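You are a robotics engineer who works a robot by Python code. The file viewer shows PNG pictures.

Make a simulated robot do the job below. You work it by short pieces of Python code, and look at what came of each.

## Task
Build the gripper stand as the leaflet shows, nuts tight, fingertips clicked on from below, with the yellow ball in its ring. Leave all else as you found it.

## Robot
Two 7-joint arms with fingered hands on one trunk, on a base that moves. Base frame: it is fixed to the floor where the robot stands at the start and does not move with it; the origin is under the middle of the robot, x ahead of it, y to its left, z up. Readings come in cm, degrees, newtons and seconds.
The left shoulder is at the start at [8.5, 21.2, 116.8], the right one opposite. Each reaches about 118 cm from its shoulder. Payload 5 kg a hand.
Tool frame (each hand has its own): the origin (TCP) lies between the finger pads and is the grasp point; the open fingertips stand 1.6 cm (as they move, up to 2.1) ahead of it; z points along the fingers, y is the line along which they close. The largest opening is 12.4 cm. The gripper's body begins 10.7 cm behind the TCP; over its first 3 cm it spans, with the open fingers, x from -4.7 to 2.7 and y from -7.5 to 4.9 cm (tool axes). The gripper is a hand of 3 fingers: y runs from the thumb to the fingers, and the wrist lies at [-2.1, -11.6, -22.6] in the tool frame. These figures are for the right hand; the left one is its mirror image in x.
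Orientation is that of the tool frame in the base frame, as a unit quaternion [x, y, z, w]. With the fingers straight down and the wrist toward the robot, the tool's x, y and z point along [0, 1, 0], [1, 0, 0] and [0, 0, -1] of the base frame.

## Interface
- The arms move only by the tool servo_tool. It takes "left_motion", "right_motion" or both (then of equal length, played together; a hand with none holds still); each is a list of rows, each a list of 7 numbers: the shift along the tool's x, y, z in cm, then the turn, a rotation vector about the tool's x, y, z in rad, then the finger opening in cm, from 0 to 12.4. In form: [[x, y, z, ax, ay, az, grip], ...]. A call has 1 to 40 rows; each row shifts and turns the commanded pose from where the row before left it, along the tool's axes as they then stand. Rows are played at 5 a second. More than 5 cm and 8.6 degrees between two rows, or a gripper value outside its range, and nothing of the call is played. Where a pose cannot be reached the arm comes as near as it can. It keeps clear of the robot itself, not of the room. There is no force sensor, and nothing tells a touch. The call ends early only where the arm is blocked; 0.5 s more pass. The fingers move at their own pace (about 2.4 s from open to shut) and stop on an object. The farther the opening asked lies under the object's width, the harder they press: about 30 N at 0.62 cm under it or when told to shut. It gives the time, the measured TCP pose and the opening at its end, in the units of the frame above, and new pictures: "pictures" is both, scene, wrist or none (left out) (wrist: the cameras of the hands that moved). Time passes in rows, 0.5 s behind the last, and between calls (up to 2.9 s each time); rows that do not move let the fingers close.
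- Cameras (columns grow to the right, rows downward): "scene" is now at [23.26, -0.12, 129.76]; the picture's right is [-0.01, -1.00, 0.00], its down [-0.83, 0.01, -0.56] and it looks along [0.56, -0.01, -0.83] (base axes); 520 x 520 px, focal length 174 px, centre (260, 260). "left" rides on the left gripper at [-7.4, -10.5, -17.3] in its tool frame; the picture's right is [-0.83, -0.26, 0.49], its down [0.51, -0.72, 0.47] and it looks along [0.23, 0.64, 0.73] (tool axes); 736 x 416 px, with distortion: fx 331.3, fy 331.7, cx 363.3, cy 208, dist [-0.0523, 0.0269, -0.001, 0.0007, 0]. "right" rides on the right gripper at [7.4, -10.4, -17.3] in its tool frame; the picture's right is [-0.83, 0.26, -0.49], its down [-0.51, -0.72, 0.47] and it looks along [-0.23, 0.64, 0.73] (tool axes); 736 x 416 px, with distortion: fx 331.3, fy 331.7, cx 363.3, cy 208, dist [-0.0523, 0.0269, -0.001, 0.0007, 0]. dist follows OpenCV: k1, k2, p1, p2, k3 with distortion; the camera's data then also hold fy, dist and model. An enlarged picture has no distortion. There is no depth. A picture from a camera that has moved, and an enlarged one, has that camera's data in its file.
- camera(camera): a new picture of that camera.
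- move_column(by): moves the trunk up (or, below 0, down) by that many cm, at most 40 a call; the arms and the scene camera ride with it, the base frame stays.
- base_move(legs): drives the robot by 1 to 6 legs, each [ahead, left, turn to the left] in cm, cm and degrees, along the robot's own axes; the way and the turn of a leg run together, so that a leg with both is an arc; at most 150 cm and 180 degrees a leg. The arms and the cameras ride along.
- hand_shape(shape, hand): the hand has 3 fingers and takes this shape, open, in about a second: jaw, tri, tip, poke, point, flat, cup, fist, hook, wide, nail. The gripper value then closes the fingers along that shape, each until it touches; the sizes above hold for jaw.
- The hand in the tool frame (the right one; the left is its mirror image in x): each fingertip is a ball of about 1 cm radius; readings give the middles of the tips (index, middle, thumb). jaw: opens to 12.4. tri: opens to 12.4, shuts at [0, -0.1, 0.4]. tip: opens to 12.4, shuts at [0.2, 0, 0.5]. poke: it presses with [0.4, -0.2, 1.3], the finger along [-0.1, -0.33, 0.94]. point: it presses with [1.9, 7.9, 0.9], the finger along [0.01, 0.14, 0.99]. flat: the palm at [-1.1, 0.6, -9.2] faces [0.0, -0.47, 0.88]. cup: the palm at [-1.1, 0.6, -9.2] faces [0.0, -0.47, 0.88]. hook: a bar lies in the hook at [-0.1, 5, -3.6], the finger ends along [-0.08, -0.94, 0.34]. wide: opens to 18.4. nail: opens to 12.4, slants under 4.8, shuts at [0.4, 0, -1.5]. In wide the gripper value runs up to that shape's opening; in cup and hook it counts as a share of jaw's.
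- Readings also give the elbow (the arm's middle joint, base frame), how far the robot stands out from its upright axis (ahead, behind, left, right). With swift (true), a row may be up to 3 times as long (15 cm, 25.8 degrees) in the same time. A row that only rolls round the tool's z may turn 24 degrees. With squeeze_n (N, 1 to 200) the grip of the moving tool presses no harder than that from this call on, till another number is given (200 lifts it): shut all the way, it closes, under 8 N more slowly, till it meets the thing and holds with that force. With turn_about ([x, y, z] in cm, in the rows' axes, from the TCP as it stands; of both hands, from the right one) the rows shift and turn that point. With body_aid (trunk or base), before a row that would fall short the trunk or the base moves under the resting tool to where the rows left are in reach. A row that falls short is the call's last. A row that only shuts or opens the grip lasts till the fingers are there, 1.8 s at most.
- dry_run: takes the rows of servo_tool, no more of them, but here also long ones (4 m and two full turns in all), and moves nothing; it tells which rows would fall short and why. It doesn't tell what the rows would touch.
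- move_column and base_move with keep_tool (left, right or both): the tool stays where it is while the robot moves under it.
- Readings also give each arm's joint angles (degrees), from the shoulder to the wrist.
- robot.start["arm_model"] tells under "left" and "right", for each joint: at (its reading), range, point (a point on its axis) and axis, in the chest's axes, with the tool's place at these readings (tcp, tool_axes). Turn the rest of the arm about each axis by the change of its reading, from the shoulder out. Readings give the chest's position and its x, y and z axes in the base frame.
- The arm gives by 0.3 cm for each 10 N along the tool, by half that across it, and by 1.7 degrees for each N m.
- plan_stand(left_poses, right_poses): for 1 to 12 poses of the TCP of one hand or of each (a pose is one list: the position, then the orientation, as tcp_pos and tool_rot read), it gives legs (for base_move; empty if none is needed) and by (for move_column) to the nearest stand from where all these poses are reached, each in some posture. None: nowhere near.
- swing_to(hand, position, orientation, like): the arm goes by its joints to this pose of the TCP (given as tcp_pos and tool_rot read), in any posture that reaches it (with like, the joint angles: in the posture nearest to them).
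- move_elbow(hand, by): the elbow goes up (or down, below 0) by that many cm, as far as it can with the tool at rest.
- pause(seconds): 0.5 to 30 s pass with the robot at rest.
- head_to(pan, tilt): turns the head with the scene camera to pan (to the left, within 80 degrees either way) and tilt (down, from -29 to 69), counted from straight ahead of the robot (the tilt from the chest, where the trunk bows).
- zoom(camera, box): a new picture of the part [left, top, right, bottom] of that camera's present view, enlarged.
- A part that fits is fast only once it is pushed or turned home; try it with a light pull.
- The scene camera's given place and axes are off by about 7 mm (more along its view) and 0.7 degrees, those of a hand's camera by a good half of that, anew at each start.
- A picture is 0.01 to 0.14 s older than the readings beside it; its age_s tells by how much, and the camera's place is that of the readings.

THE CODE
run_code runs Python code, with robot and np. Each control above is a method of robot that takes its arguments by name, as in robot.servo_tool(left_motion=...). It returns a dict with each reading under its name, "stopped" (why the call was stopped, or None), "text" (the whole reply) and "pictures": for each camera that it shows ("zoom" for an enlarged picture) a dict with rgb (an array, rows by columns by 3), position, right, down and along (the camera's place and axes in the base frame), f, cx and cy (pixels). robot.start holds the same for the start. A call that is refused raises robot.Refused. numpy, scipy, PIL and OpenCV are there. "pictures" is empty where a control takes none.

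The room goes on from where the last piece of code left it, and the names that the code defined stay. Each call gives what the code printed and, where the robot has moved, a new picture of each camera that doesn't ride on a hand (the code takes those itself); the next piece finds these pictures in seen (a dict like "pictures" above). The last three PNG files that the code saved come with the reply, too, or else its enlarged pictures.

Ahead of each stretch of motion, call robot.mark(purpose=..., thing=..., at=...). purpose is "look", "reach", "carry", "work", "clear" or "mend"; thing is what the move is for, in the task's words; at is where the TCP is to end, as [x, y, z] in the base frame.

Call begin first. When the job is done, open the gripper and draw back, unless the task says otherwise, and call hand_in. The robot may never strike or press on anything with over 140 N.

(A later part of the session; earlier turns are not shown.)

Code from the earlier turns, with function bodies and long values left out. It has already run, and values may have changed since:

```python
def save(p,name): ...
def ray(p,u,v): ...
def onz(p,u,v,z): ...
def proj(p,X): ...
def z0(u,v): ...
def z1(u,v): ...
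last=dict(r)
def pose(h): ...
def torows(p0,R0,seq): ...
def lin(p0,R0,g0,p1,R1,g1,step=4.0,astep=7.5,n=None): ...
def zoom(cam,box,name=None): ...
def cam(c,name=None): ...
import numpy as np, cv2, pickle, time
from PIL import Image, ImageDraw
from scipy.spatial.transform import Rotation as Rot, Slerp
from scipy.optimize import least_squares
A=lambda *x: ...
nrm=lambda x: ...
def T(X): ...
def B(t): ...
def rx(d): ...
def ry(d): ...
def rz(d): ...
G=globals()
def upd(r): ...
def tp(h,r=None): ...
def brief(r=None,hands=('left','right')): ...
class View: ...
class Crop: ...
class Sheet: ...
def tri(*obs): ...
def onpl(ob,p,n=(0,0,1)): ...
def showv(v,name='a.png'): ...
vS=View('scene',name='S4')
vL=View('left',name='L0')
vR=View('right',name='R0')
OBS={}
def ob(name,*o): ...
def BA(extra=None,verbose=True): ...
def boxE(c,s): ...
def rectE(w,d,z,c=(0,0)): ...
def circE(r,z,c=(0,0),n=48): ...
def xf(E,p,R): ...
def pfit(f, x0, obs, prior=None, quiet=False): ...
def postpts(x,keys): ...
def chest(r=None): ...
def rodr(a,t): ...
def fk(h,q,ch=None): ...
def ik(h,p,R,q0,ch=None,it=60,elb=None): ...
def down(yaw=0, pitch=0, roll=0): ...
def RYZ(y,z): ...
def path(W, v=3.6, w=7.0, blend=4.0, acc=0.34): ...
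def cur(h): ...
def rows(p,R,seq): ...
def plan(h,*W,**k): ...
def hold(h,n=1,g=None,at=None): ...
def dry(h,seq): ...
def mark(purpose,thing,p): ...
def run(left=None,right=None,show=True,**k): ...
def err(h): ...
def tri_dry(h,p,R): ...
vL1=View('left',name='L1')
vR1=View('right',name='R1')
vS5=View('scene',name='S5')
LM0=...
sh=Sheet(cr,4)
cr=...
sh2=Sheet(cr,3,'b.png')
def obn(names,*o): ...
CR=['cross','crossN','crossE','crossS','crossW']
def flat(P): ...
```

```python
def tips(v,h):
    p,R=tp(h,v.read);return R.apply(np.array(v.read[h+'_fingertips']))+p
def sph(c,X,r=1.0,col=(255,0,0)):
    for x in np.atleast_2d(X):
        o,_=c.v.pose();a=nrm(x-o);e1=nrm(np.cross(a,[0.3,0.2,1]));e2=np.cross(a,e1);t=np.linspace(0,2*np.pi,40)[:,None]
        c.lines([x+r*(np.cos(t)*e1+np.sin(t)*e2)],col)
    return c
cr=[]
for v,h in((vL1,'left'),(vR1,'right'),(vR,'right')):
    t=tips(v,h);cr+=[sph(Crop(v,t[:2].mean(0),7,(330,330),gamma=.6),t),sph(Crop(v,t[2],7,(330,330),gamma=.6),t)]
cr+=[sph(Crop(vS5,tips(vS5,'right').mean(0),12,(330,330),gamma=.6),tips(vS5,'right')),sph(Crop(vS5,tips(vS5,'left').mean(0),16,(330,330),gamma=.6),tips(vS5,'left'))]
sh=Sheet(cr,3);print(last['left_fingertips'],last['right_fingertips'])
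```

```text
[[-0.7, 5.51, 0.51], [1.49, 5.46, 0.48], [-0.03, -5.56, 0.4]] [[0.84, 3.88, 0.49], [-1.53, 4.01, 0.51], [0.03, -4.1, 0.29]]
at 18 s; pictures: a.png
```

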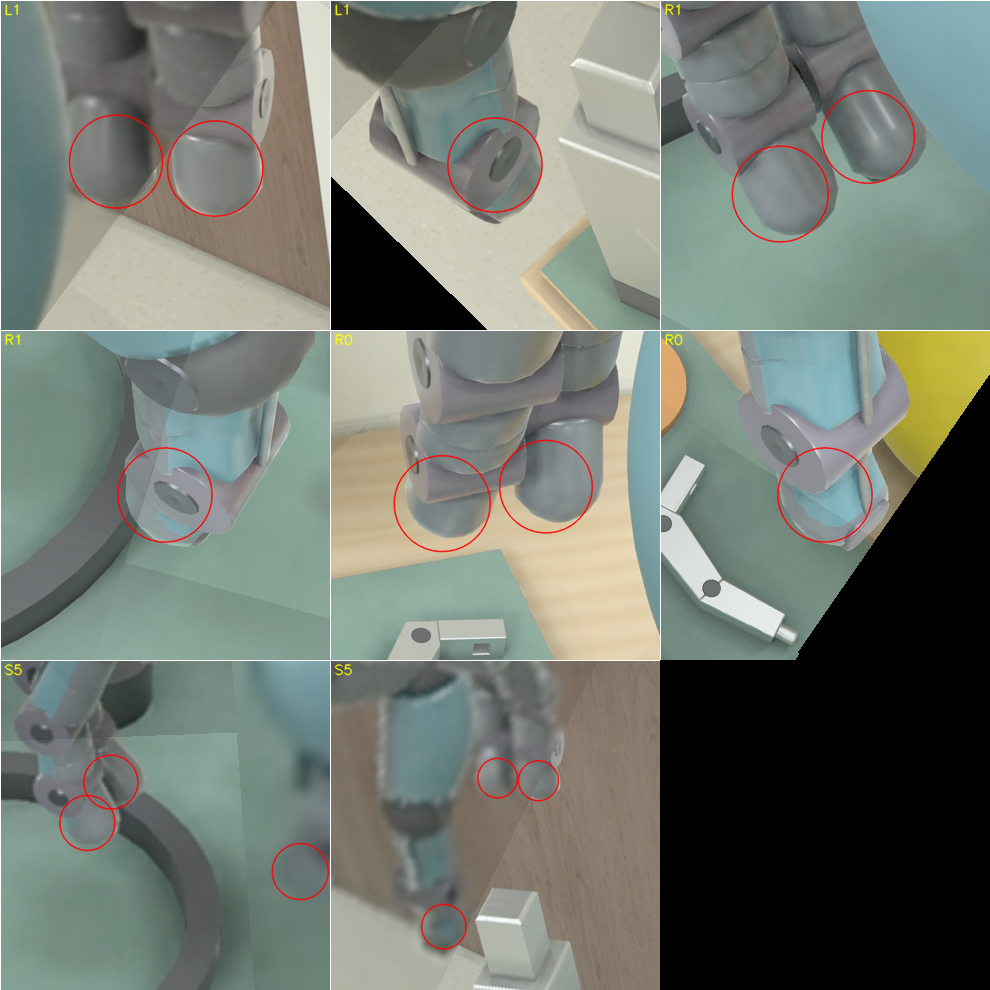

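```python
lib5=r'''
def _sample(s,n):
    q=(s.n2p(n)-0.5).astype(np.float32)
    q[(n**2).sum(-1)>(2.4 if s.cam!='scene' else 9)]=-99
    out=cv2.remap(s.p['rgb'],q[...,0],q[...,1],cv2.INTER_CUBIC).astype(np.float32)
    for t in s.tiles:
        H,W=t['rgb'].shape[:2]
        x=(t['cx']+t['f']*n[...,0]-0.5).astype(np.float32);y=(t['cy']+t['f']*n[...,1]-0.5).astype(np.float32)
        m=np.clip((np.minimum(np.minimum(x,W-1-x),np.minimum(y,H-1-y))-1)/10,0,1)
        if not m.any(): continue
        if 'gain' not in t:
            yy,xx=np.mgrid[4:H:8,4:W:8];nn=np.stack([(xx+.5-t['cx'])/t['f'],(yy+.5-t['cy'])/t['f']],-1);qq=(s.n2p(nn)-0.5).astype(np.float32)
            b=cv2.remap(s.p['rgb'],qq[...,0],qq[...,1],cv2.INTER_LINEAR).astype(float);a=cv2.blur(t['rgb'],(5,5))[yy,xx].astype(float)
            ok=(b.max(-1)<240)&(a.max(-1)<240)&(b.min(-1)>15)
            t['gain']=np.median(b[ok]/np.maximum(a[ok],1),0) if ok.sum()>50 else np.ones(3)
        out=out*(1-m[...,None])+m[...,None]*cv2.remap(t['rgb'],x,y,cv2.INTER_LINEAR)*t['gain']
    return np.clip(out,0,255).astype(np.uint8)
View.sample=_sample
def prism(poly,z0,z1,p=(0,0,0),R=None,smooth=False,edges='all',solid=True,r=0):
    return dict(poly=A(poly),z0=z0,z1=z1,p=A(p),R=R or Rot.identity(),smooth=smooth,edges=edges,solid=solid,r=r)
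def box(w,d,z0,z1,c=(0,0),**k): return prism([[c[0]+a*w/2,c[1]+b*d/2] for a,b in[(-1,-1),(1,-1),(1,1),(-1,1)]],z0,z1,**k)
def cyl(r,z0,z1,c=(0,0),n=32,**k):
    t=np.arange(n)*2*np.pi/n;r=r*(1+(np.pi/n)**2/3);return prism(np.stack([c[0]+r*np.cos(t),c[1]+r*np.sin(t)],1),z0,z1,smooth=True,**k)
def place(M,p,R):
    return [dict(m,p=R.apply(m['p'])+p,R=R*m['R']) for m in M]
def verts(m):
    P=m['poly'];n=len(P);return m['R'].apply(np.r_[np.c_[P,np.full(n,m['z0'])],np.c_[P,np.full(n,m['z1'])]])+m['p']
def planes(m):
    P=m['poly'];d=np.roll(P,-1,0)-P;N=np.c_[d[:,1],-d[:,0]];N/=np.linalg.norm(N,axis=1)[:,None]
    return np.r_[np.c_[N,0*N[:,0]],[[0,0,-1],[0,0,1]]],np.r_[(N*P).sum(1),-m['z0'],m['z1']]
def hidden(M,o,X,eps=0.03):
    h=np.zeros(len(X),bool)
    for m in M:
        if not m['solid']: continue
        N,c=planes(m);a=m['R'].inv().apply(o-m['p']);D=m['R'].inv().apply(X-m['p'])-a
        den=D@N.T;num=(c-eps-N@a)[None];t=num/np.where(np.abs(den)<1e-9,1e-9,den)
        h|=np.minimum(np.where(den>=0,t,9).min(1),1)>np.maximum(np.where(den<0,t,-9).max(1),0)
    return h
def samples(M,o,step=0.2,occ=()):
    out=[];off=0
    for m in M:
        Vv=verts(m);n=len(m['poly']);N,c=planes(m);f=(N@m['R'].inv().apply(o-m['p'])-c)>0;E=[];e=m['edges']
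        for i in range(n):
            j=(i+1)%n
            for key,a,b,f1,f2 in(('b',i,j,f[i],f[n]),('t',n+i,n+j,f[i],f[n+1]),('v',i,n+i,f[i],f[i-1])):
                sil=f1!=f2
                if not m['solid']: use=key in e or e=='all'
                elif key=='v' and m['smooth']: use=sil and (e in('all','sil') or 'v' in e or 'V' in e)
                else: use=(f1 or f2) and (e=='all' or (e=='sil' and sil) or (e not in('all','sil') and (key in e or (sil and key.upper() in e))))
                if use:
                    k=max(1,int(np.linalg.norm(Vv[a]-Vv[b])/step));tt=(np.arange(k)+.5)/k
                    if k>5: tt=tt[1:-1]
                    for t in tt: out.append((off+a,off+b,t,sil*m['r']))
        off+=2*n
    if not out: return np.zeros((0,4))
    S=np.array(out);X,_=spts(M,S);return S[~hidden(list(M)+list(occ),o,X)]
def spts(M,S):
    Vv=np.concatenate([verts(m) for m in M]);a=Vv[S[:,0].astype(int)];b=Vv[S[:,1].astype(int)];return a+(b-a)*S[:,2:3],b-a
def draw(c,M,col=(255,0,0),step=0.12,occ=()):
    o,_=c.v.pose();S=samples(M,o,step,occ)
    if len(S)==0: return c
    for q in c.px(spts(M,S)[0]):
        if 0<=q[0]<c.size[0] and 0<=q[1]<c.size[1]: c.show[int(q[1]),int(q[0])]=col;c.show[min(int(q[1]+.5),c.size[1]-1),min(int(q[0]+.5),c.size[0]-1)]=col
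    return c
def efit(model,x0,crops,prior=None,rngs=(0.35,0.2,0.1,0.06),step=0.15,occ=(),thr=1.5,quiet=False,pts=None,show=True):
    x=np.array(x0,float)
    for c in crops:
        g=cv2.GaussianBlur(np.sqrt(c.img.astype(np.float32)/255)*255,(0,0),1.0);c.g=g
    for rg in rngs:
        M=model(x);D=[]
        for c in crops:
            o,_=c.v.pose();S=samples(M,o,step,occ)
            if len(S)==0: continue
            X,d=spts(M,S);q=c.px(X);t=c.px(X+0.01*d/np.linalg.norm(d,axis=1)[:,None])-q;t/=np.linalg.norm(t,axis=1)[:,None]+1e-12;nn=np.c_[-t[:,1],t[:,0]]
            sc=c.f/np.linalg.norm(X-o,axis=1);k=max(3,int(rg*sc.mean()));ss=np.arange(-k-1,k+1.01,0.5)
            ok=(q>k+4).all(1)&(q<A(c.size)-k-4).all(1)
            for r_ in getattr(c,'mask',[]): ok&=~((q[:,0]>r_[0])&(q[:,0]<r_[2])&(q[:,1]>r_[1])&(q[:,1]<r_[3]))
            pr=0
            for dt in(-2,0,2):
                Q=(q[:,None]+nn[:,None]*ss[None,:,None]+dt*t[:,None]-0.5).astype(np.float32);pr=pr+cv2.remap(c.g,Q[...,0],Q[...,1],cv2.INTER_LINEAR)/3
            gr=np.linalg.norm(pr[:,2:]-pr[:,:-2],axis=2)/1.7;s2=ss[1:-1];i=np.argmax(gr*np.exp(-0.5*(s2/(1.2*k))**2),1);ii=np.clip(i,1,len(s2)-2);r_=np.arange(len(i))
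            a,b,cc=gr[r_,ii-1],gr[r_,ii],gr[r_,ii+1];pos=s2[ii]+np.clip(0.25*(a-cc)/(a-2*b+cc-1e-9),-.5,.5)
            ok&=(i==ii)&(b>thr)&(pr.sum(2).min(1)>5)
            D.append((c,S[ok],(q+nn*pos[:,None])[ok],nn[ok],sc[ok]))
        def res(x):
            M=model(x);r=[]
            for c,S,q,nn,sc in D:
                if len(S): r.append(((c.px(spts(M,S)[0])-q)*nn).sum(1)/sc/(0.035 if c.v.cam=='scene' else 0.02))
            if prior: r.append(4*np.array(prior(x),float))
            if pts:
                for (v,n),X in zip(pts[1],pts[0](x)): r.append(4*(v.norm(A(X))[0]-n)*np.linalg.norm(A(X)-v.p0)/0.04)
            return np.concatenate(r)
        m=sum(len(d[1]) for d in D)
        def rob(x):
            r=res(x);s_=max(1,rg/0.08);r[:m]=np.sign(r[:m])*s_*np.sqrt(np.log1p((r[:m]/s_)**2));return r
        s=least_squares(rob,x,x_scale='jac',diff_step=None,max_nfev=25);x=s.x
    r=res(x)[:m];sd=4*np.sqrt(np.diag(np.linalg.pinv(s.jac.T@s.jac)))
    if not quiet: print('x',x,'\n sd',sd,'n',m,'inl',round(float((np.abs(r)<2).mean()),2))
    if show:
        k=0
        for c,S,q,nn,sc in D:
            c.show=c.img.copy();draw(c,model(x),(255,0,0),occ=occ)
            for qq,rr in zip(q,r[k:k+len(q)]):
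                if abs(rr)<2: c.show[int(qq[1]),int(qq[0])]=(0,255,255)
            k+=len(q)
    return x
def stash():
    import copy
    pickle.dump({k:G[k] for k in('CAL','LM','CMD','GRIP')},open('state.pk','wb'))
'''
open('lib5.py','w').write(lib5);exec(lib5)
ZM=77.18
def mpost(w,H,hb,wp,hp): return [box(w,w,0,hb,edges='btV'),box(w,w,hb,H,edges='TV'),box(wp,wp,H,H+hp,edges='TV')]
m1=lambda x:place(mpost(*x[3:8]),A(x[0],x[1],ZM),rz(x[2]))
cr=[Crop(v,(-44.3,31,89),15,(330,520)) for v in(vS,vS5,vL1)]
x1=efit(m1,[-44.2,31.1,21.3,3.88,19.0,4.2,2.35,4.0],cr,rngs=(.5,.3,.2,.1,.06))
m2=m1
cr2=[Crop(v,(-39.2,45.2,89),15,(330,520)) for v in(vS,vS5,vL1)]
x2=efit(m1,[-39.1,45.1,2.6,3.88,19.0,4.2,2.35,4.0],cr2,rngs=(.5,.3,.2,.1,.06))
sh=Sheet(cr+cr2,3)
```

```text
x [-44.24  31.17  21.4    3.85  19.06   4.3    2.33   3.91] 
 sd [0.03 0.01 0.41 0.03 0.06 0.04 0.03 0.06] n 819 inl 0.92
x [-39.11  45.27   2.05   3.95  18.95   4.28   2.39   3.96] 
 sd [0.02 0.01 0.34 0.02 0.05 0.03 0.03 0.05] n 830 inl 0.92
at 18 s; pictures: a.png
```

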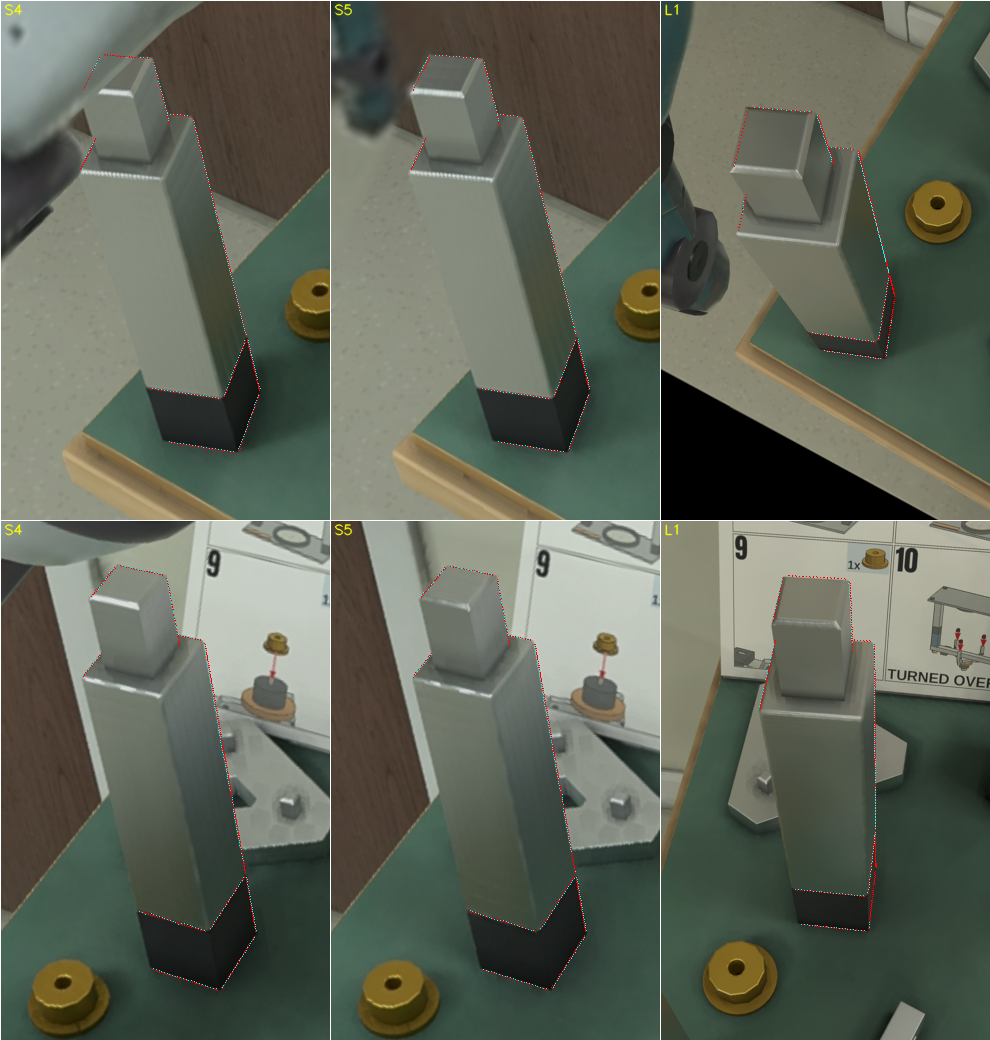

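```python
lib5=lib5.replace("f[i],f[i-1])","f[i],f[(i-1)%n])");open('lib5.py','w').write(lib5);exec(lib5)
x1=efit(m1,x1,cr,rngs=(.2,.1,.06));x2=efit(m1,x2,cr2,rngs=(.2,.1,.06))
def mring(ro,ri,h): return [cyl(ro,0,h,edges='tb',n=64),cyl(ri,0,h,edges='t',solid=False,n=64)]
mr=lambda x:place(mring(*x[2:5]),A(x[0],x[1],ZM),rz(0))
c3=[Crop(v,(3.5,61.3,78),22,(490,430),gamma=.6) for v in(vS,vL,vR,vR1)]
xr=efit(mr,[3.5,61.3,9.3,7.9,1.5],c3,rngs=(.5,.3,.2,.1))
sh=Sheet(c3,2)
def mplate(x): return place([box(x[3],x[4],0,x[5],edges='T'),box(x[7],x[8],x[5],x[5]+x[9],c=(-x[6],0),edges='bTV'),box(x[7],x[8],x[5],x[5]+x[9],c=(x[6],0),edges='bTV'),cyl(x[10],x[5],x[5]+x[11],edges='t')],A(x[0],x[1],ZM),rz(x[2]))
c4=[Crop(vS,(0,40,78),50,(980,440))]+[Crop(vR,(10,42,78),36,(980,440)),Crop(vL1,(-20,41,78),28,(980,440))]
xp=efit(mplate,[-.35,40.08,.3,44.1,21,1.2,19.3,2.4,2.4,4,7.7,.6],c4,rngs=(.5,.3,.2,.1,.06))
sh2=Sheet(c4,1,'b.png')
```

```text
x [-44.29  31.17  21.42   3.9   18.98   4.28   2.42   3.93] 
 sd [0.02 0.01 0.41 0.01 0.05 0.04 0.02 0.06] n 1107 inl 0.9
x [-39.11  45.29   1.22   3.91  18.96   4.22   2.4    3.93] 
 sd [0.01 0.01 0.36 0.01 0.04 0.04 0.02 0.05] n 1272 inl 0.9
x [ 3.61 61.11  9.06  7.98  1.32] 
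 sd [0.01 0.02 0.01 0.01 0.03] n 1193 inl 0.41
x [-0.36 40.06  0.15 44.2  21.13  1.12 19.1   2.42  2.37  3.59  7.57  0.58] 
 sd [0.01 0.01 0.03 0.02 0.05 0.03 0.01 0.02 0.03 0.07 0.01 0.04] n 1369 inl 0.94
at 18 s; pictures: a.png, b.png
```

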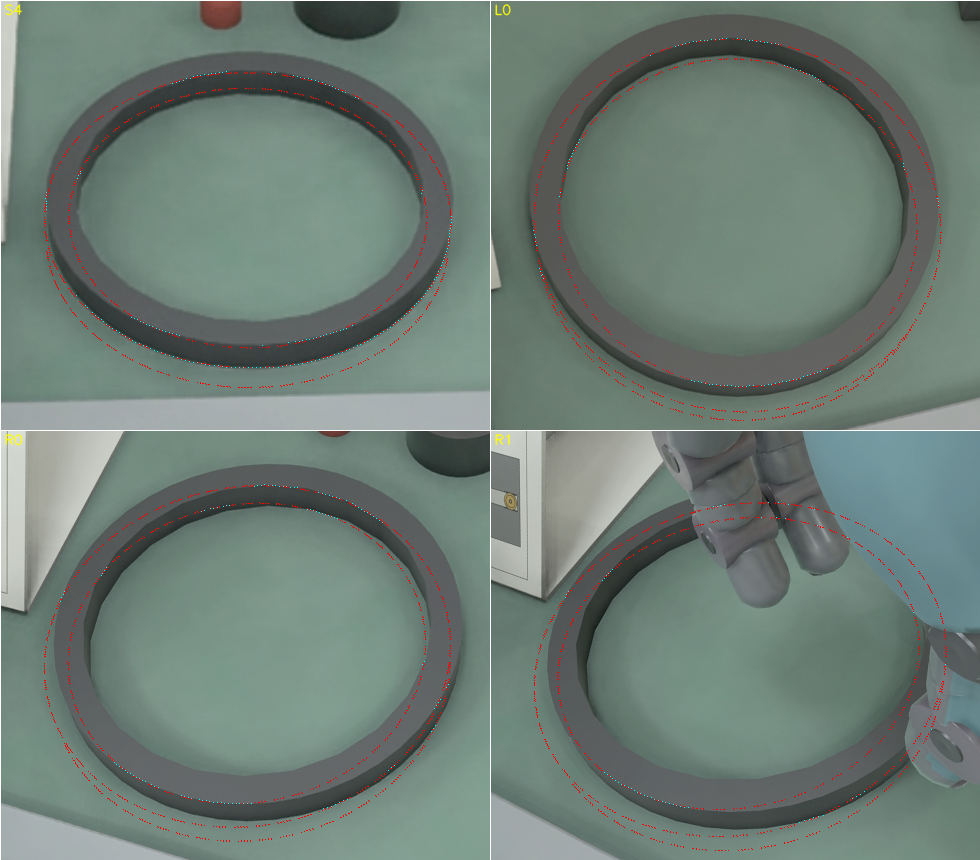

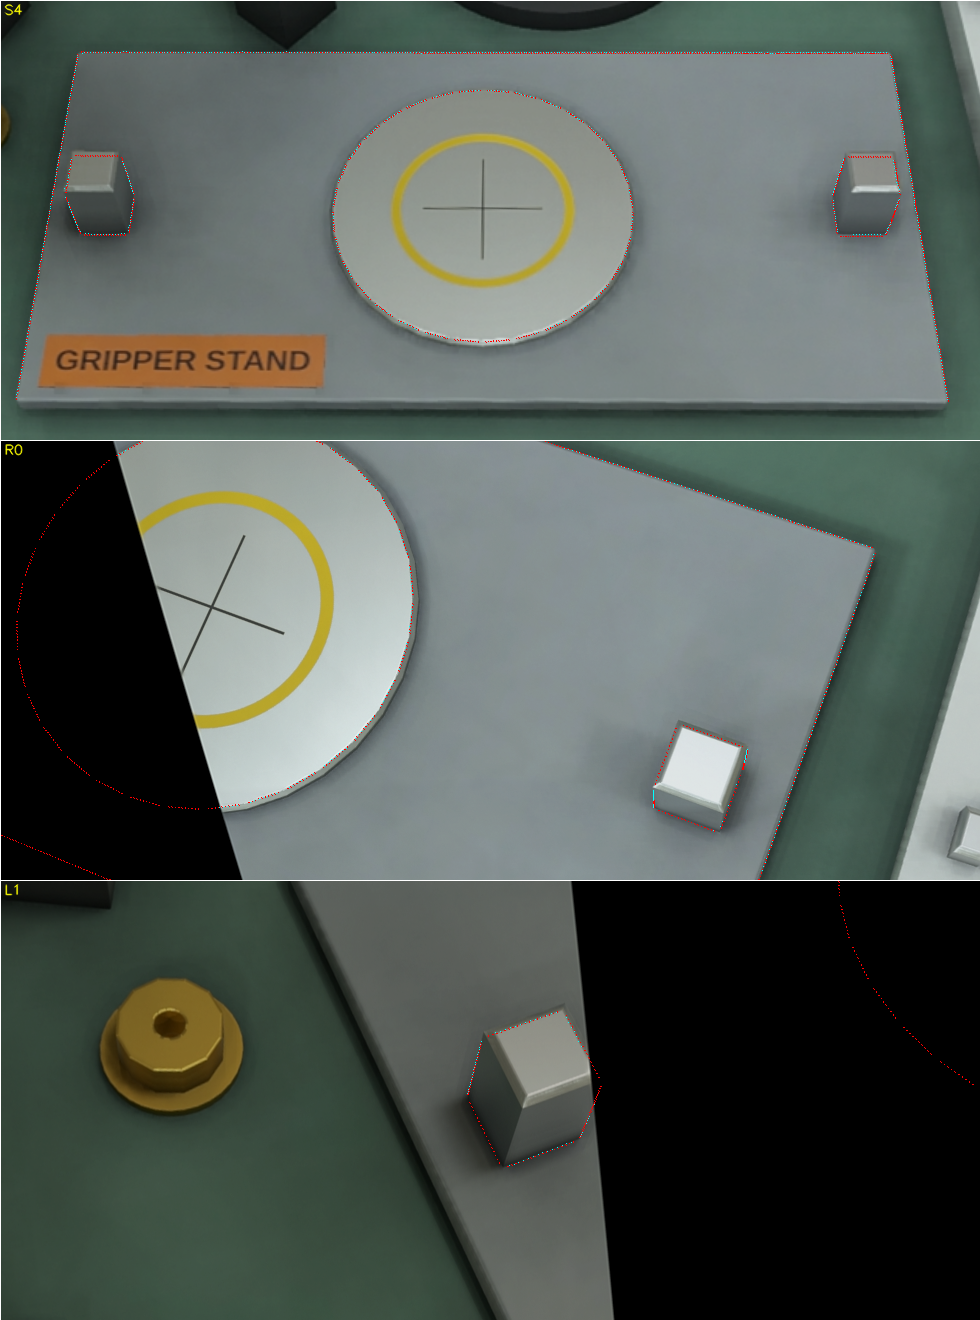

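```python
xr=efit(mr,[3.6,62.1,9.1,7.7,1.6],c3,rngs=(.4,.3,.2,.1))
sh=Sheet(c3,2)
```

```text
x [ 3.73 62.22  9.14  7.8   1.57] 
 sd [0.   0.01 0.   0.   0.01] n 2846 inl 0.93
at 18 s; pictures: a.png
```

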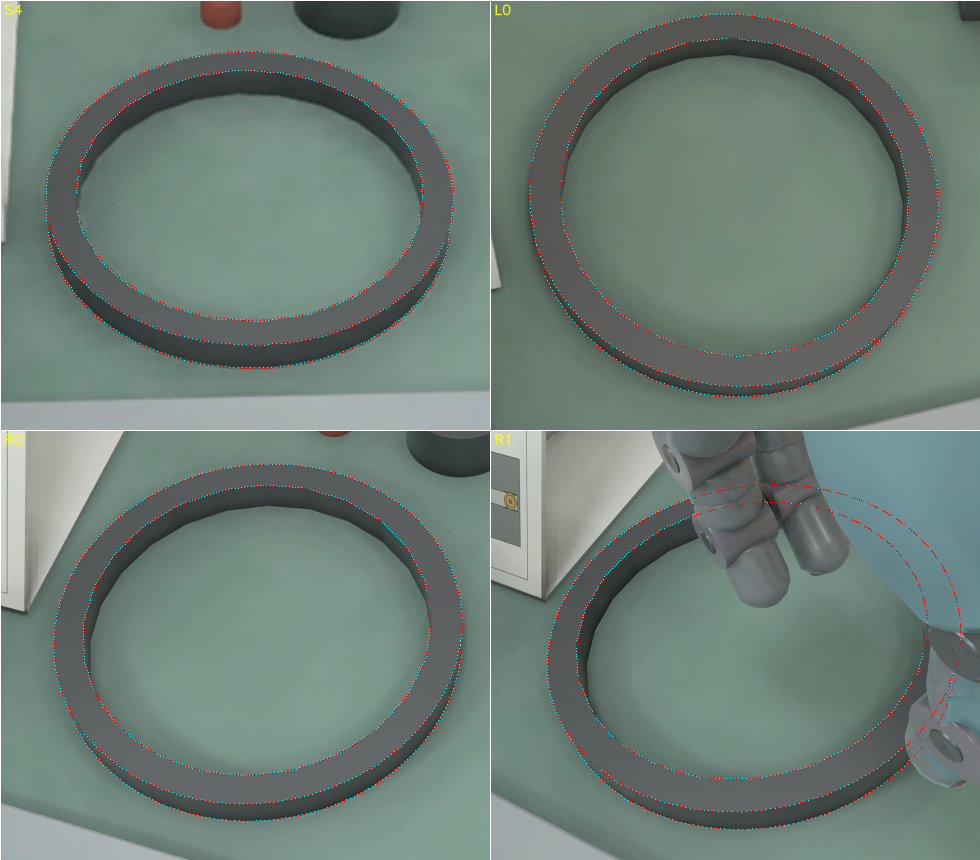

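```python
Rl=down(21.4);gl=A(-44.29,31.17,93.2)-Rl.apply([0.3,0,0])
Rr=down(60);gr=A(3.73,62.22,78.9)+Rr.apply([0.35,-8.41,0])
sl=plan('left',(gl+[0,0,8],Rl,8),(gl,Rl,5.6,.6),blend=2)
sr=plan('right',(gr+[0,0,5],Rr,5),(gr,Rr,3.4,.45),blend=2)
mark('reach','lower post and ring',gl)
run(left=sl,right=sr)
run(left=hold('left',1,0),right=hold('right',1,0))
print(last['left_fingertips'],last['right_fingertips'])
vL2=View('left',name='L2');vR2=View('right',name='R2')
Image.fromarray(np.vstack([vL2.p['rgb'],vR2.p['rgb']])).save('a.png')
```

```text
stopped: None | t 19.8 base [-12.75, -17.92, 53.9] trunk [-51.1, 5.2]
  left [-43.96  31.09  93.22] y [-0.363, 0.932, -0.001] z [-0.005, -0.003, -1.0] w 5.05 jaw elb [-69. -13. 129.] J [20, 87, -26, 130, 34, -63, 80]
  right [10.68 57.54 78.99] y [-0.865, 0.501, 0.002] z [-0.0, 0.003, -1.0] w 3.35 jaw elb [ 38.  12. 100.] J [57, 22, -37, 73, 61, -66, -40]
   err left (array([ 0.05, -0.19,  0.02]), array([-0.16,  0.3 , -0.09]))
   err right (array([-0.16, -0.18,  0.09]), array([ 0.16,  0.01, -0.09]))
stopped: None | t 21.4 base [-12.75, -17.92, 53.9] trunk [-51.1, 5.2]
  left [-43.96  31.14  93.21] y [-0.363, 0.932, -0.001] z [-0.005, -0.003, -1.0] w 3.19 jaw elb [-69. -13. 129.] J [20, 87, -26, 130, 34, -63, 80]
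  right [10.66 57.56 78.96] y [-0.865, 0.501, 0.002] z [-0.0, 0.003, -1.0] w 1.05 jaw elb [ 38.  12. 100.] J [57, 22, -37, 73, 60, -66, -40]
   err left (array([ 0.06, -0.14,  0.01]), array([-0.16,  0.3 , -0.09]))
   err right (array([-0.18, -0.15,  0.06]), array([ 0.16,  0.01, -0.09]))
[[-0.97, 2.46, 0.52], [1.56, 2.58, 0.47], [0.03, -2.77, 0.27]] [[0.92, 1.15, 0.47], [-1.68, 1.27, 0.34], [0.01, -1.54, 0.4]]
at 21 s; pictures: scene, a.png
```

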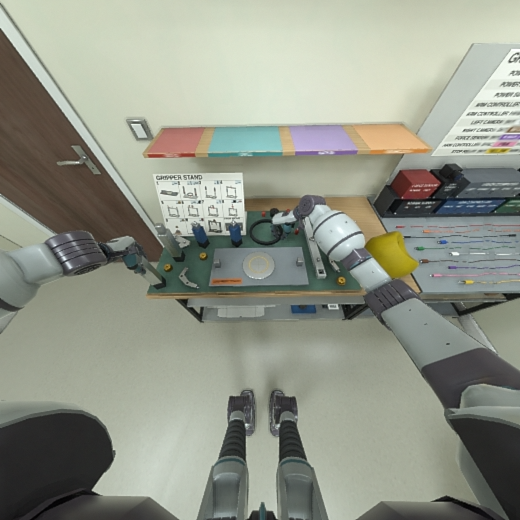

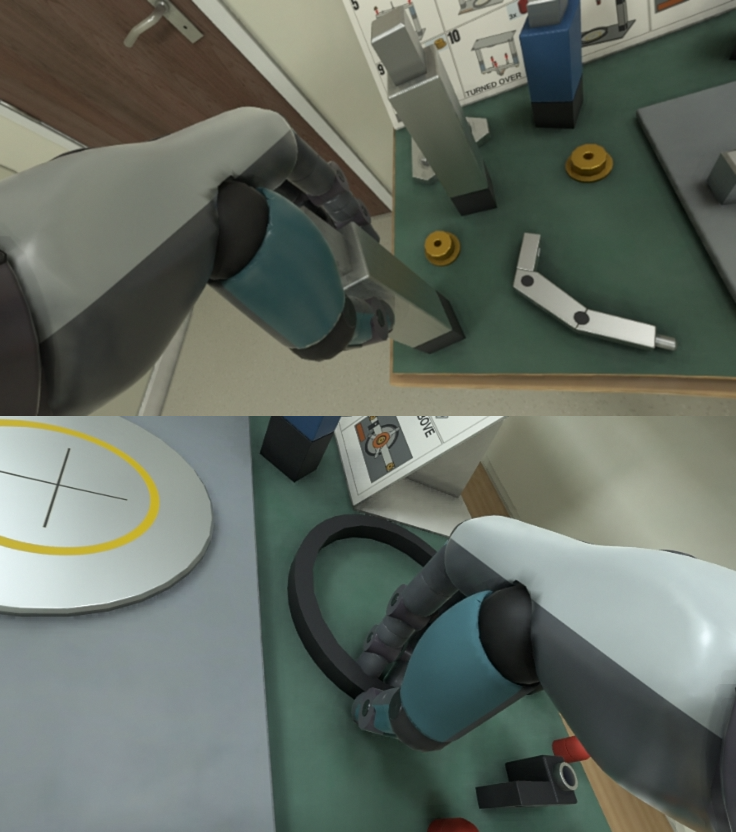

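```python
lib6=r'''
G.setdefault('LMN',{});G.setdefault('LIVE',set())
def ortho(v,X,n,half,res=0.025):
    n=nrm(n);e1=nrm(np.cross([0,1,0] if abs(n[2])>.5 else [0,0,1],n));e2=np.cross(n,e1);k=int(round(half/res))
    yy,xx=np.mgrid[-k:k+1,-k:k+1]*res;P=X+xx[...,None]*e1-yy[...,None]*e2
    return v.sample(v.norm(P.reshape(-1,3)).reshape(2*k+1,2*k+1,2)),e1,e2
def autolm(v,names=None,srch=0.5,minc=0.8,tile=True,hs=0.75):
    got=[]
    for k in names or sorted(LIVE):
        if k not in LM or any(w is v for w,_ in OBS[k]): continue
        X=LM[k];n=A(LMN.get(k,(0,0,1)));o,R=v.pose()
        if R.inv().apply(X-o)[2]<3 or nrm(o-X)@n<0.25: continue
        nn=v.norm(X)[0]
        if nn@nn>2.2: continue
        q=v.px(X)[0]
        if not(10<q[0]<v.W-10 and 10<q[1]<v.H-10): continue
        if tile and not any(30<t['cx']+t['f']*nn[0]<v.W-30 and 30<t['cy']+t['f']*nn[1]<v.H-30 for t in v.tiles):
            kk=6 if v.cam=='scene' else 4;v.cover([q[0]-1,q[1]-1,q[0]+1,q[1]+1],kk)
        ref=min([ob_ for ob_ in OBS[k]],key=lambda w:np.linalg.norm(w[0].p0-X)/w[0].p['f']/max(.2,nrm(w[0].p0-X)@n))
        t,e1,e2=ortho(ref[0],onpl(ref,X,n),n,hs);im,_,_=ortho(v,X,n,hs+srch)
        f=lambda a:cv2.GaussianBlur(a.astype(np.float32),(0,0),1.5)
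        m=cv2.matchTemplate(f(im),f(t),cv2.TM_CCOEFF_NORMED);i,j=np.unravel_index(m.argmax(),m.shape)
        if m[i,j]<minc or min(i,j)==0 or max(i,j)==len(m)-1: continue
        sp=lambda a,b,c:0.5*(a-c)/(a-2*b+c);c0=(len(m)-1)/2
        dx=(j+sp(*m[i,j-1:j+2])-c0)*.025;dy=(i+sp(*m[i-1:i+2,j])-c0)*.025
        OBS[k].append((v,v.norm(X+dx*e1-dy*e2)[0]));got.append('%s(%.2f,%.2f;%.2f)'%(k,dx,-dy,m[i,j]))
    print(v.name,' '.join(got))
def flat(P):
    pr=[(n,'cross') for n in('crossN','crossE','crossW','crossS')]+[('F3a','F3b'),('F1a','F3b'),('F1b','F3b'),('matNE','BRfront'),('matNE','BRright'),('matNE','matSW'),('nutA','nutB'),('plateNE','plateNW')]
    return A([P[a][2]-P[b][2] for a,b in pr if a in P and b in P])/0.03
'''
open('lib6.py','w').write(lib6);exec(lib6)
LIVE.update(CR+['F3a','F3b','F1a','F1b','nutA','nutB','matNE','matSW','leafnutR','leafnutC','lens','spacerhole','labelSW'])
LMN['leafnutR']=LMN['leafnutC']=(0,-0.94,0.34)
vS6=View('scene',name='S6')
for v in(vL2,vR2): autolm(v)
autolm(vS5,tile=False)
BA(flat)
```

```text
L2 F1a(-0.04,0.03;1.00) F1b(-0.04,0.00;1.00) matSW(0.02,0.03;0.95) nutA(-0.05,0.07;1.00) nutB(0.01,0.06;0.99)
R2 cross(-0.29,0.02;0.99) crossE(-0.25,0.02;0.97) crossN(-0.27,0.05;1.00) crossW(-0.30,0.02;0.98) leafnutR(-0.04,0.19;0.99) lens(-0.04,0.37;0.98)
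S5 F1a(0.04,-0.03;0.99) F1b(0.05,-0.05;0.93) cross(-0.02,-0.03;0.98) crossE(0.00,-0.01;0.96) crossN(0.00,-0.03;0.97) crossS(-0.01,-0.01;0.98) crossW(0.01,-0.04;0.92) leafnutR(0.02,-0.04;0.84) matSW(0.22,-0.03;0.90) nutA(0.03,-0.01;0.97) nutB(0.06,-0.02;0.94)
cost 23.6 n 122
scene [-0.04 -1.14 -0.17  0.58 -0.69 -0.01] +- [0.21 0.3  0.27 0.18 0.16 0.15]
left [-0.   -0.06 -0.23  0.29 -0.34  0.01] +- [0.19 0.19 0.26 0.15 0.18 0.14]
right [-0.43  0.52 -0.3   0.07 -0.23  0.14] +- [0.16 0.19 0.24 0.13 0.13 0.14]
  L0 [-0.01  0.01  0.01  0.   -0.04  0.05]
  L1 [-0.    0.    0.    0.03  0.02 -0.04]
  L2 [ 0.01 -0.01 -0.01 -0.02  0.   -0.01]
  R0 [ 0.    0.   -0.01 -0.06  0.01  0.  ]
  R1 [ 0.03 -0.06 -0.02  0.07  0.03  0.05]
  R2 [-0.04  0.06  0.02  0.   -0.05 -0.04]
  S4 [-0.01 -0.    0.02  0.01  0.   -0.01]
  S5 [ 0.01 -0.   -0.02  0.   -0.01  0.01]
  cross [-0.4  40.05 79.09] [0.1  0.1  0.32]
  crossN [-0.4  43.04 79.1 ] [0.1  0.1  0.32]
  crossE [ 2.62 40.05 79.09] [0.1  0.1  0.32]
  crossW [-3.39 40.04 79.08] [0.1  0.1  0.32]
  crossS [-0.37 37.04 79.08] [0.1  0.1  0.32]
  plateNE [21.55 50.55 78.49] [0.12 0.11 0.32]
  spacerhole [ 9.08 76.46 80.06] [0.19 0.26 0.43]
  lens [18.69 70.14 81.54] [0.16 0.15 0.33]
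  F3a [37.3  73.3  79.13] [0.19 0.17 0.32]
  F3b [34.3  69.42 79.13] [0.18 0.16 0.32]
  matNE [44.59 80.3  77.31] [0.22 0.19 0.32]
  leafnutR [-9.26 62.4  81.75] [0.14 0.13 0.32]
  leafnutC [-13.22  62.4   81.73] [0.14 0.14 0.32]
  BRfront [-11.33  51.59  77.32] [0.12 0.12 0.32]
  BRright [-8.78 54.61 77.31] [0.12 0.12 0.32]
  plateNW [-22.44  50.35  78.49] [0.12 0.14 0.32]
  nutA [-43.41  39.53  79.15] [0.14 0.17 0.33]
  nutB [-27.7   45.95  79.15] [0.12 0.15 0.33]
  F1a [-35.35  34.3   79.13] [0.12 0.14 0.32]
  F1b [-31.94  30.8   79.13] [0.12 0.13 0.32]
  matSW [-49.34  26.88  77.3 ] [0.16 0.17 0.32]
  labelSW [-21.43  30.15  78.58] [0.11 0.12 0.34]
at 21 s; pictures: 140_zoom.png, 141_zoom.png, 142_zoom.png
```

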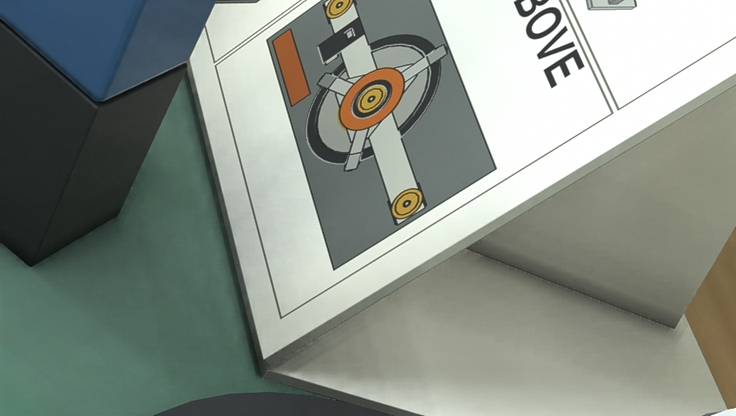

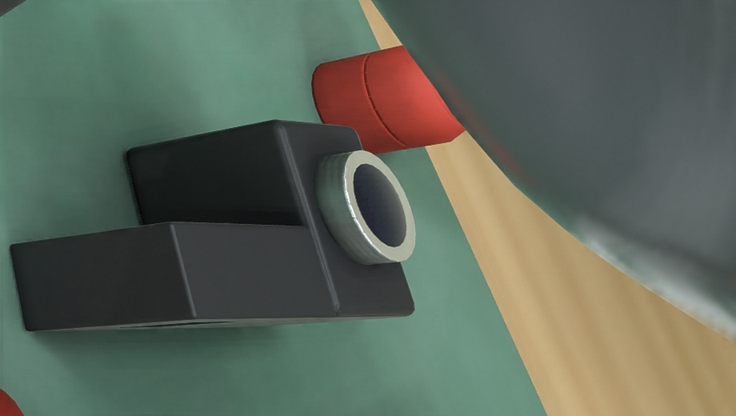

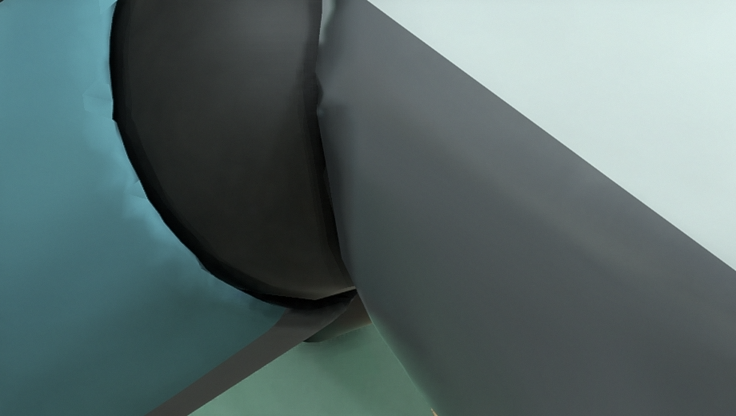

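```python
ZM=77.31;ZP=78.49
def inhand(h,p,R):
    a,Ra=tp(h);return (Ra.inv().apply(A(p)-a),Ra.inv()*R)
def tool4(ih,p,R):
    Rt=R*ih[1].inv();return A(p)-Rt.apply(ih[0]),Rt
def held(h,ih,r=None):
    a,Ra=tp(h,r);return a+Ra.apply(ih[0]),Ra*ih[1]
ihR=inhand('right',(3.66,62.13,ZM),rz(0))
p,R=tool4(ihR,(-0.39,40.04,ZP+1.8),rz(-15));c=cur('right')
sr=plan('right',(c[0]+[0,0,5],c[1],0,.5),(p+[0,0,3],R,0,.8),(p,R,0,.4),blend=3)
mark('carry','ring',p);run(right=sr)
vR3=View('right',name='R3');vS7=View('scene',name='S7');vL3=View('left',name='L3')
vR3.look((-.4,40,80),11,3);vS7.look((-.4,40,80),12)
c3=[Crop(v,(-.4,40,80),23,(490,450),gamma=.7) for v in(vS7,vR3)]
def pose6(x,p,R): return A(p)+x[:3],Rot.from_rotvec(np.radians(x[3:6]))*R
p0,R0=held('right',ihR)
f=lambda x:place(mring(9.12,7.78,1.57),*pose6(np.r_[x,0],p0,R0))
x=efit(f,np.zeros(5),c3,rngs=(.5,.3,.2,.1));sh=Sheet(c3,2);print(pose6(np.r_[x,0],p0,R0)[0])
```

```text
stopped: None | t 24.8 base [-12.75, -17.92, 53.9] trunk [-51.1, 5.2]
  right [ 5.01 33.61 82.02] y [-0.707, 0.708, 0.006] z [-0.004, 0.005, -1.0] w 0.82 jaw elb [44. -4. 93.] J [34, 31, -37, 118, 36, -71, 1]
   err right (array([-0.18, -0.2 ,  0.08]), array([0.1 , 0.26, 0.05]))
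x [-0.06  0.83 -0.95  4.13 -1.87] 
 sd [0.02 0.03 0.04 0.18 0.21] n 637 inl 0.47
[-0.65 40.67 79.45]
at 25 s; pictures: scene, a.png
```

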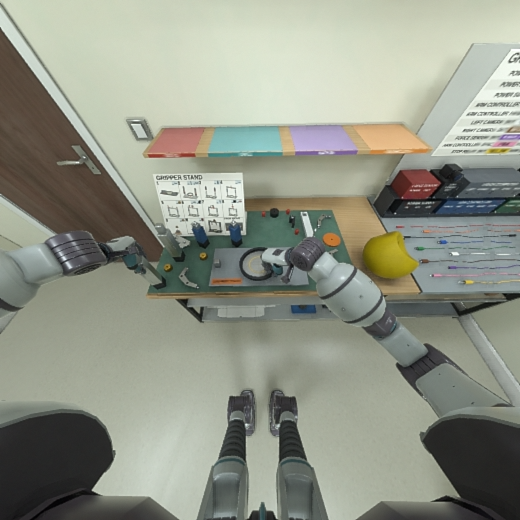

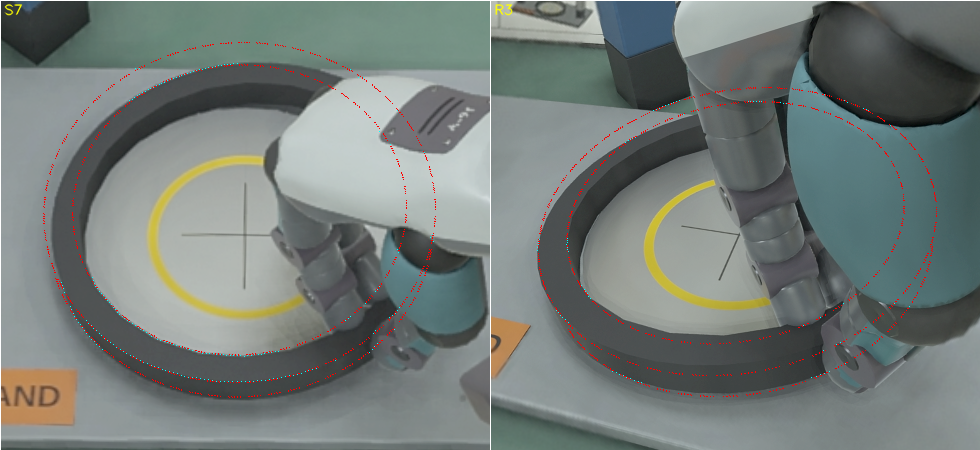

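```python
for v in(vR3,vS7): autolm(v,CR+['labelSW'])
c3[0].mask=[(265,70,490,330),(365,300,490,400)];c3[1].mask=[(180,0,490,325),(325,300,490,400)]
a=nrm([-1,-1,0])*6
x=efit(f,[0.1,0.1,-0.95,a[0],a[1]],c3,rngs=(.5,.3,.2,.1));sh=Sheet(c3,2);pr,Rr_=pose6(np.r_[x,0],p0,R0);print(pr,Rr_.apply([0,0,1]),last['right_fingertips'])
```

```text
R3 crossS(0.01,0.26;0.96) crossW(0.01,0.27;0.98)
S7 cross(-0.03,-0.01;0.97) crossN(-0.02,-0.03;0.95) crossS(-0.02,0.03;0.95) crossW(-0.01,-0.02;0.94)
x [ 0.46  0.13 -0.71 -3.5  -3.75] 
 sd [0.02 0.02 0.04 0.1  0.18] n 661 inl 0.68
[-0.12 39.96 79.69] [-0.06  0.06  1.  ] [[0.51, 1.15, 0.36], [-1.55, 1.16, 0.28], [0.01, -1.54, 0.4]]
at 25 s; pictures: a.png
```

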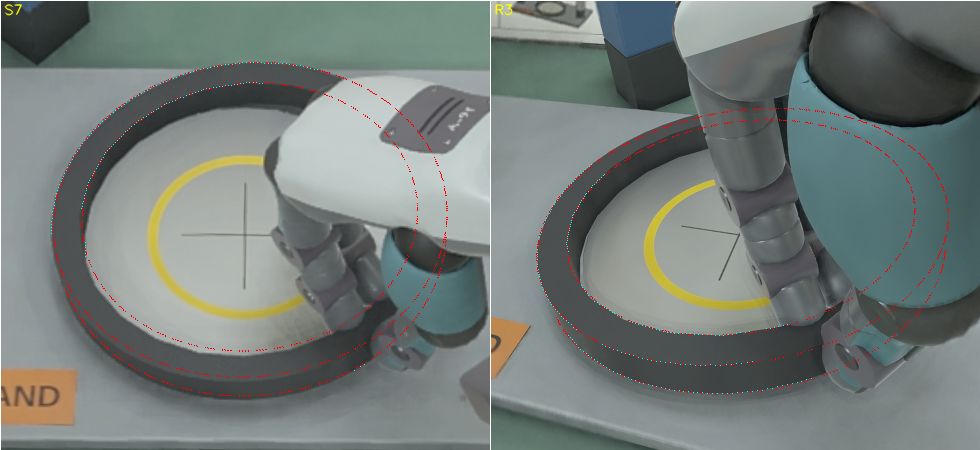

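```python
autolm(vR3,['leafnutR','leafnutC','lens','F1a','F1b','nutB','cross','crossN'],srch=.7,minc=.7)
BA(flat,False);print(vR3.d,vS7.d,LM['cross'])
c3=[Crop(v,(-.4,40,80),23,(490,450),gamma=.7) for v in(vS7,vR3)]
c3[0].mask=[(265,70,490,330),(365,300,490,400)];c3[1].mask=[(180,0,490,325),(325,300,490,400)]
x=efit(f,x,c3,rngs=(.3,.2,.1));sh=Sheet(c3,2);pr,Rr_=pose6(np.r_[x,0],p0,R0);print(pr,Rr_.apply([0,0,1]))
```

```text
R3 
cost 26.5 n 134
scene [-0.07 -1.26 -0.11  0.53 -0.65 -0.02] +- [0.2  0.3  0.27 0.18 0.15 0.13]
left [ 0.04 -0.07 -0.26  0.32 -0.34  0.01] +- [0.19 0.18 0.26 0.15 0.17 0.11]
right [-0.49  0.46 -0.35  0.02 -0.2   0.16] +- [0.16 0.18 0.24 0.12 0.13 0.11]
[-0.04  0.01 -0.   -0.01 -0.09 -0.01] [ 0.   -0.   -0.    0.    0.01  0.  ] [-0.38 40.03 79.22]
x [ 0.44  0.   -0.58 -2.69 -4.56] 
 sd [0.02 0.02 0.03 0.09 0.15] n 829 inl 0.97
[-0.14 39.84 79.82] [-0.08  0.04  1.  ]
at 25 s; pictures: a.png
```

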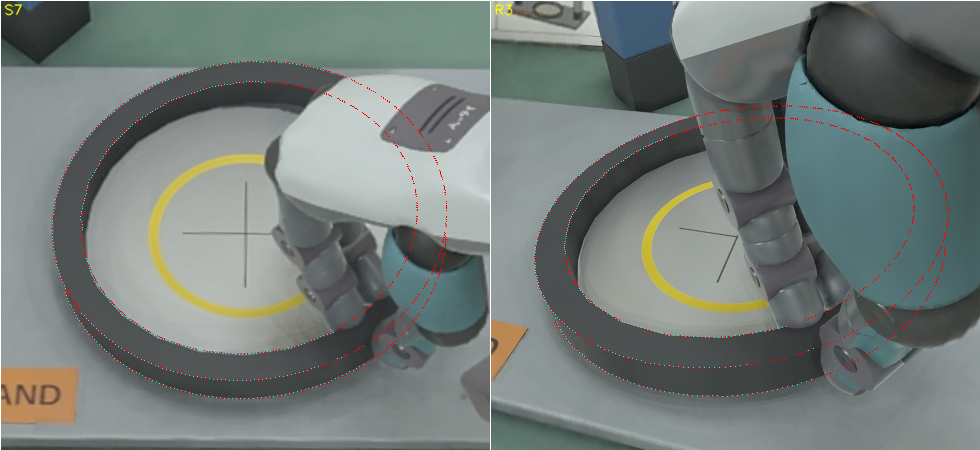

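```python
ZM=77.44;ZP=78.62
c=cur('right');d=A(-0.26,0.21,0)
p=c[0]+d;p2=p+[0,0,80.58-last['right_tcp_pos'][2]]
sr=lin(c[0],c[1],0,p,c[1],0,n=2)+lin(p,c[1],0,p2,c[1],0,n=4)
mark('carry','ring',p2);run(right=sr)
vR4=View('right',name='R4');vS8=View('scene',name='S8')
vR4.look((-.4,40,80),11,3);vS8.look((-.4,40,80),12)
c3=[Crop(v,(-.4,40,80),23,(490,450),gamma=.7) for v in(vS8,vR4)]
c3[0].mask=[(265,70,490,345),(365,300,490,420)];c3[1].mask=[(180,0,490,345),(325,300,490,420)]
f=lambda x:place(mring(9.12,7.78,1.57),*pose6(np.r_[x,0],A(-.38,40.03,ZP),rz(0)))
x=efit(f,[0,0,.2,-1,-1],c3,rngs=(.4,.3,.2,.1));sh=Sheet(c3,2)
```

```text
stopped: None | t 26.3 base [-12.75, -17.92, 53.9] trunk [-51.1, 5.2]
  right [ 4.93 33.96 80.57] y [-0.707, 0.708, 0.01] z [-0.005, 0.009, -1.0] w 0.78 jaw elb [44. -4. 93.] J [33, 31, -38, 116, 35, -70, 1]
   err right (array([ 0.01, -0.06,  0.07]), array([0.35, 0.32, 0.05]))
x [-0.54  0.75 -1.46  1.62  3.27] 
 sd [0.04 0.04 0.07 0.17 0.39] n 497 inl 0.58
at 26 s; pictures: scene, a.png
```

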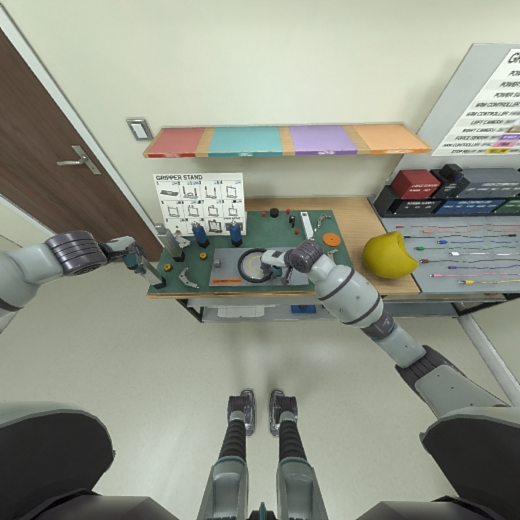

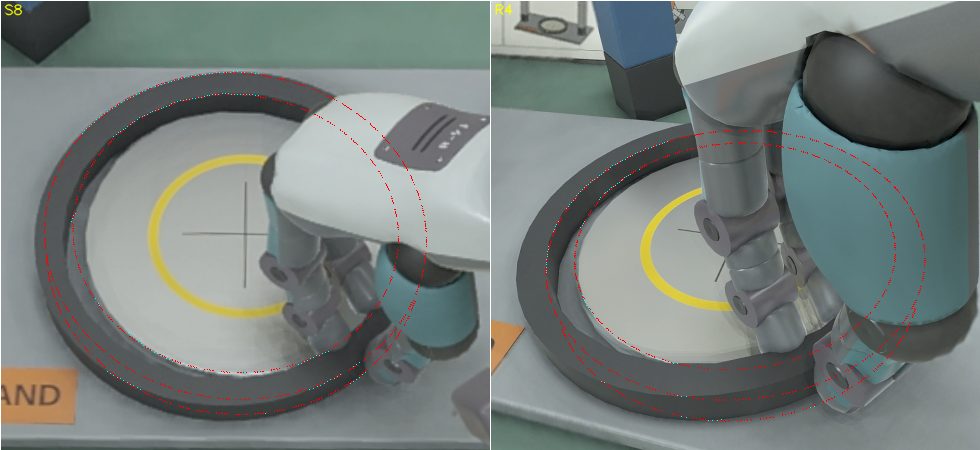

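```python
x=efit(f,[-.6,-.3,.35,0,-2.5],c3,rngs=(.3,.2,.1));sh=Sheet(c3,2);print(last['right_fingertips'])
sh2=Sheet([Crop(v,(2,34,79.5),12,(490,400),gamma=.6) for v in(vS8,vR4)],2,'b.png')
```

```text
x [-0.63 -0.63  0.48  1.1  -1.67] 
 sd [0.01 0.02 0.03 0.09 0.16] n 877 inl 0.94
[[1.27, 0.86, 0.39], [-1.55, 1.16, 0.28], [0.22, -1.65, 0.28]]
at 26 s; pictures: a.png, b.png
```

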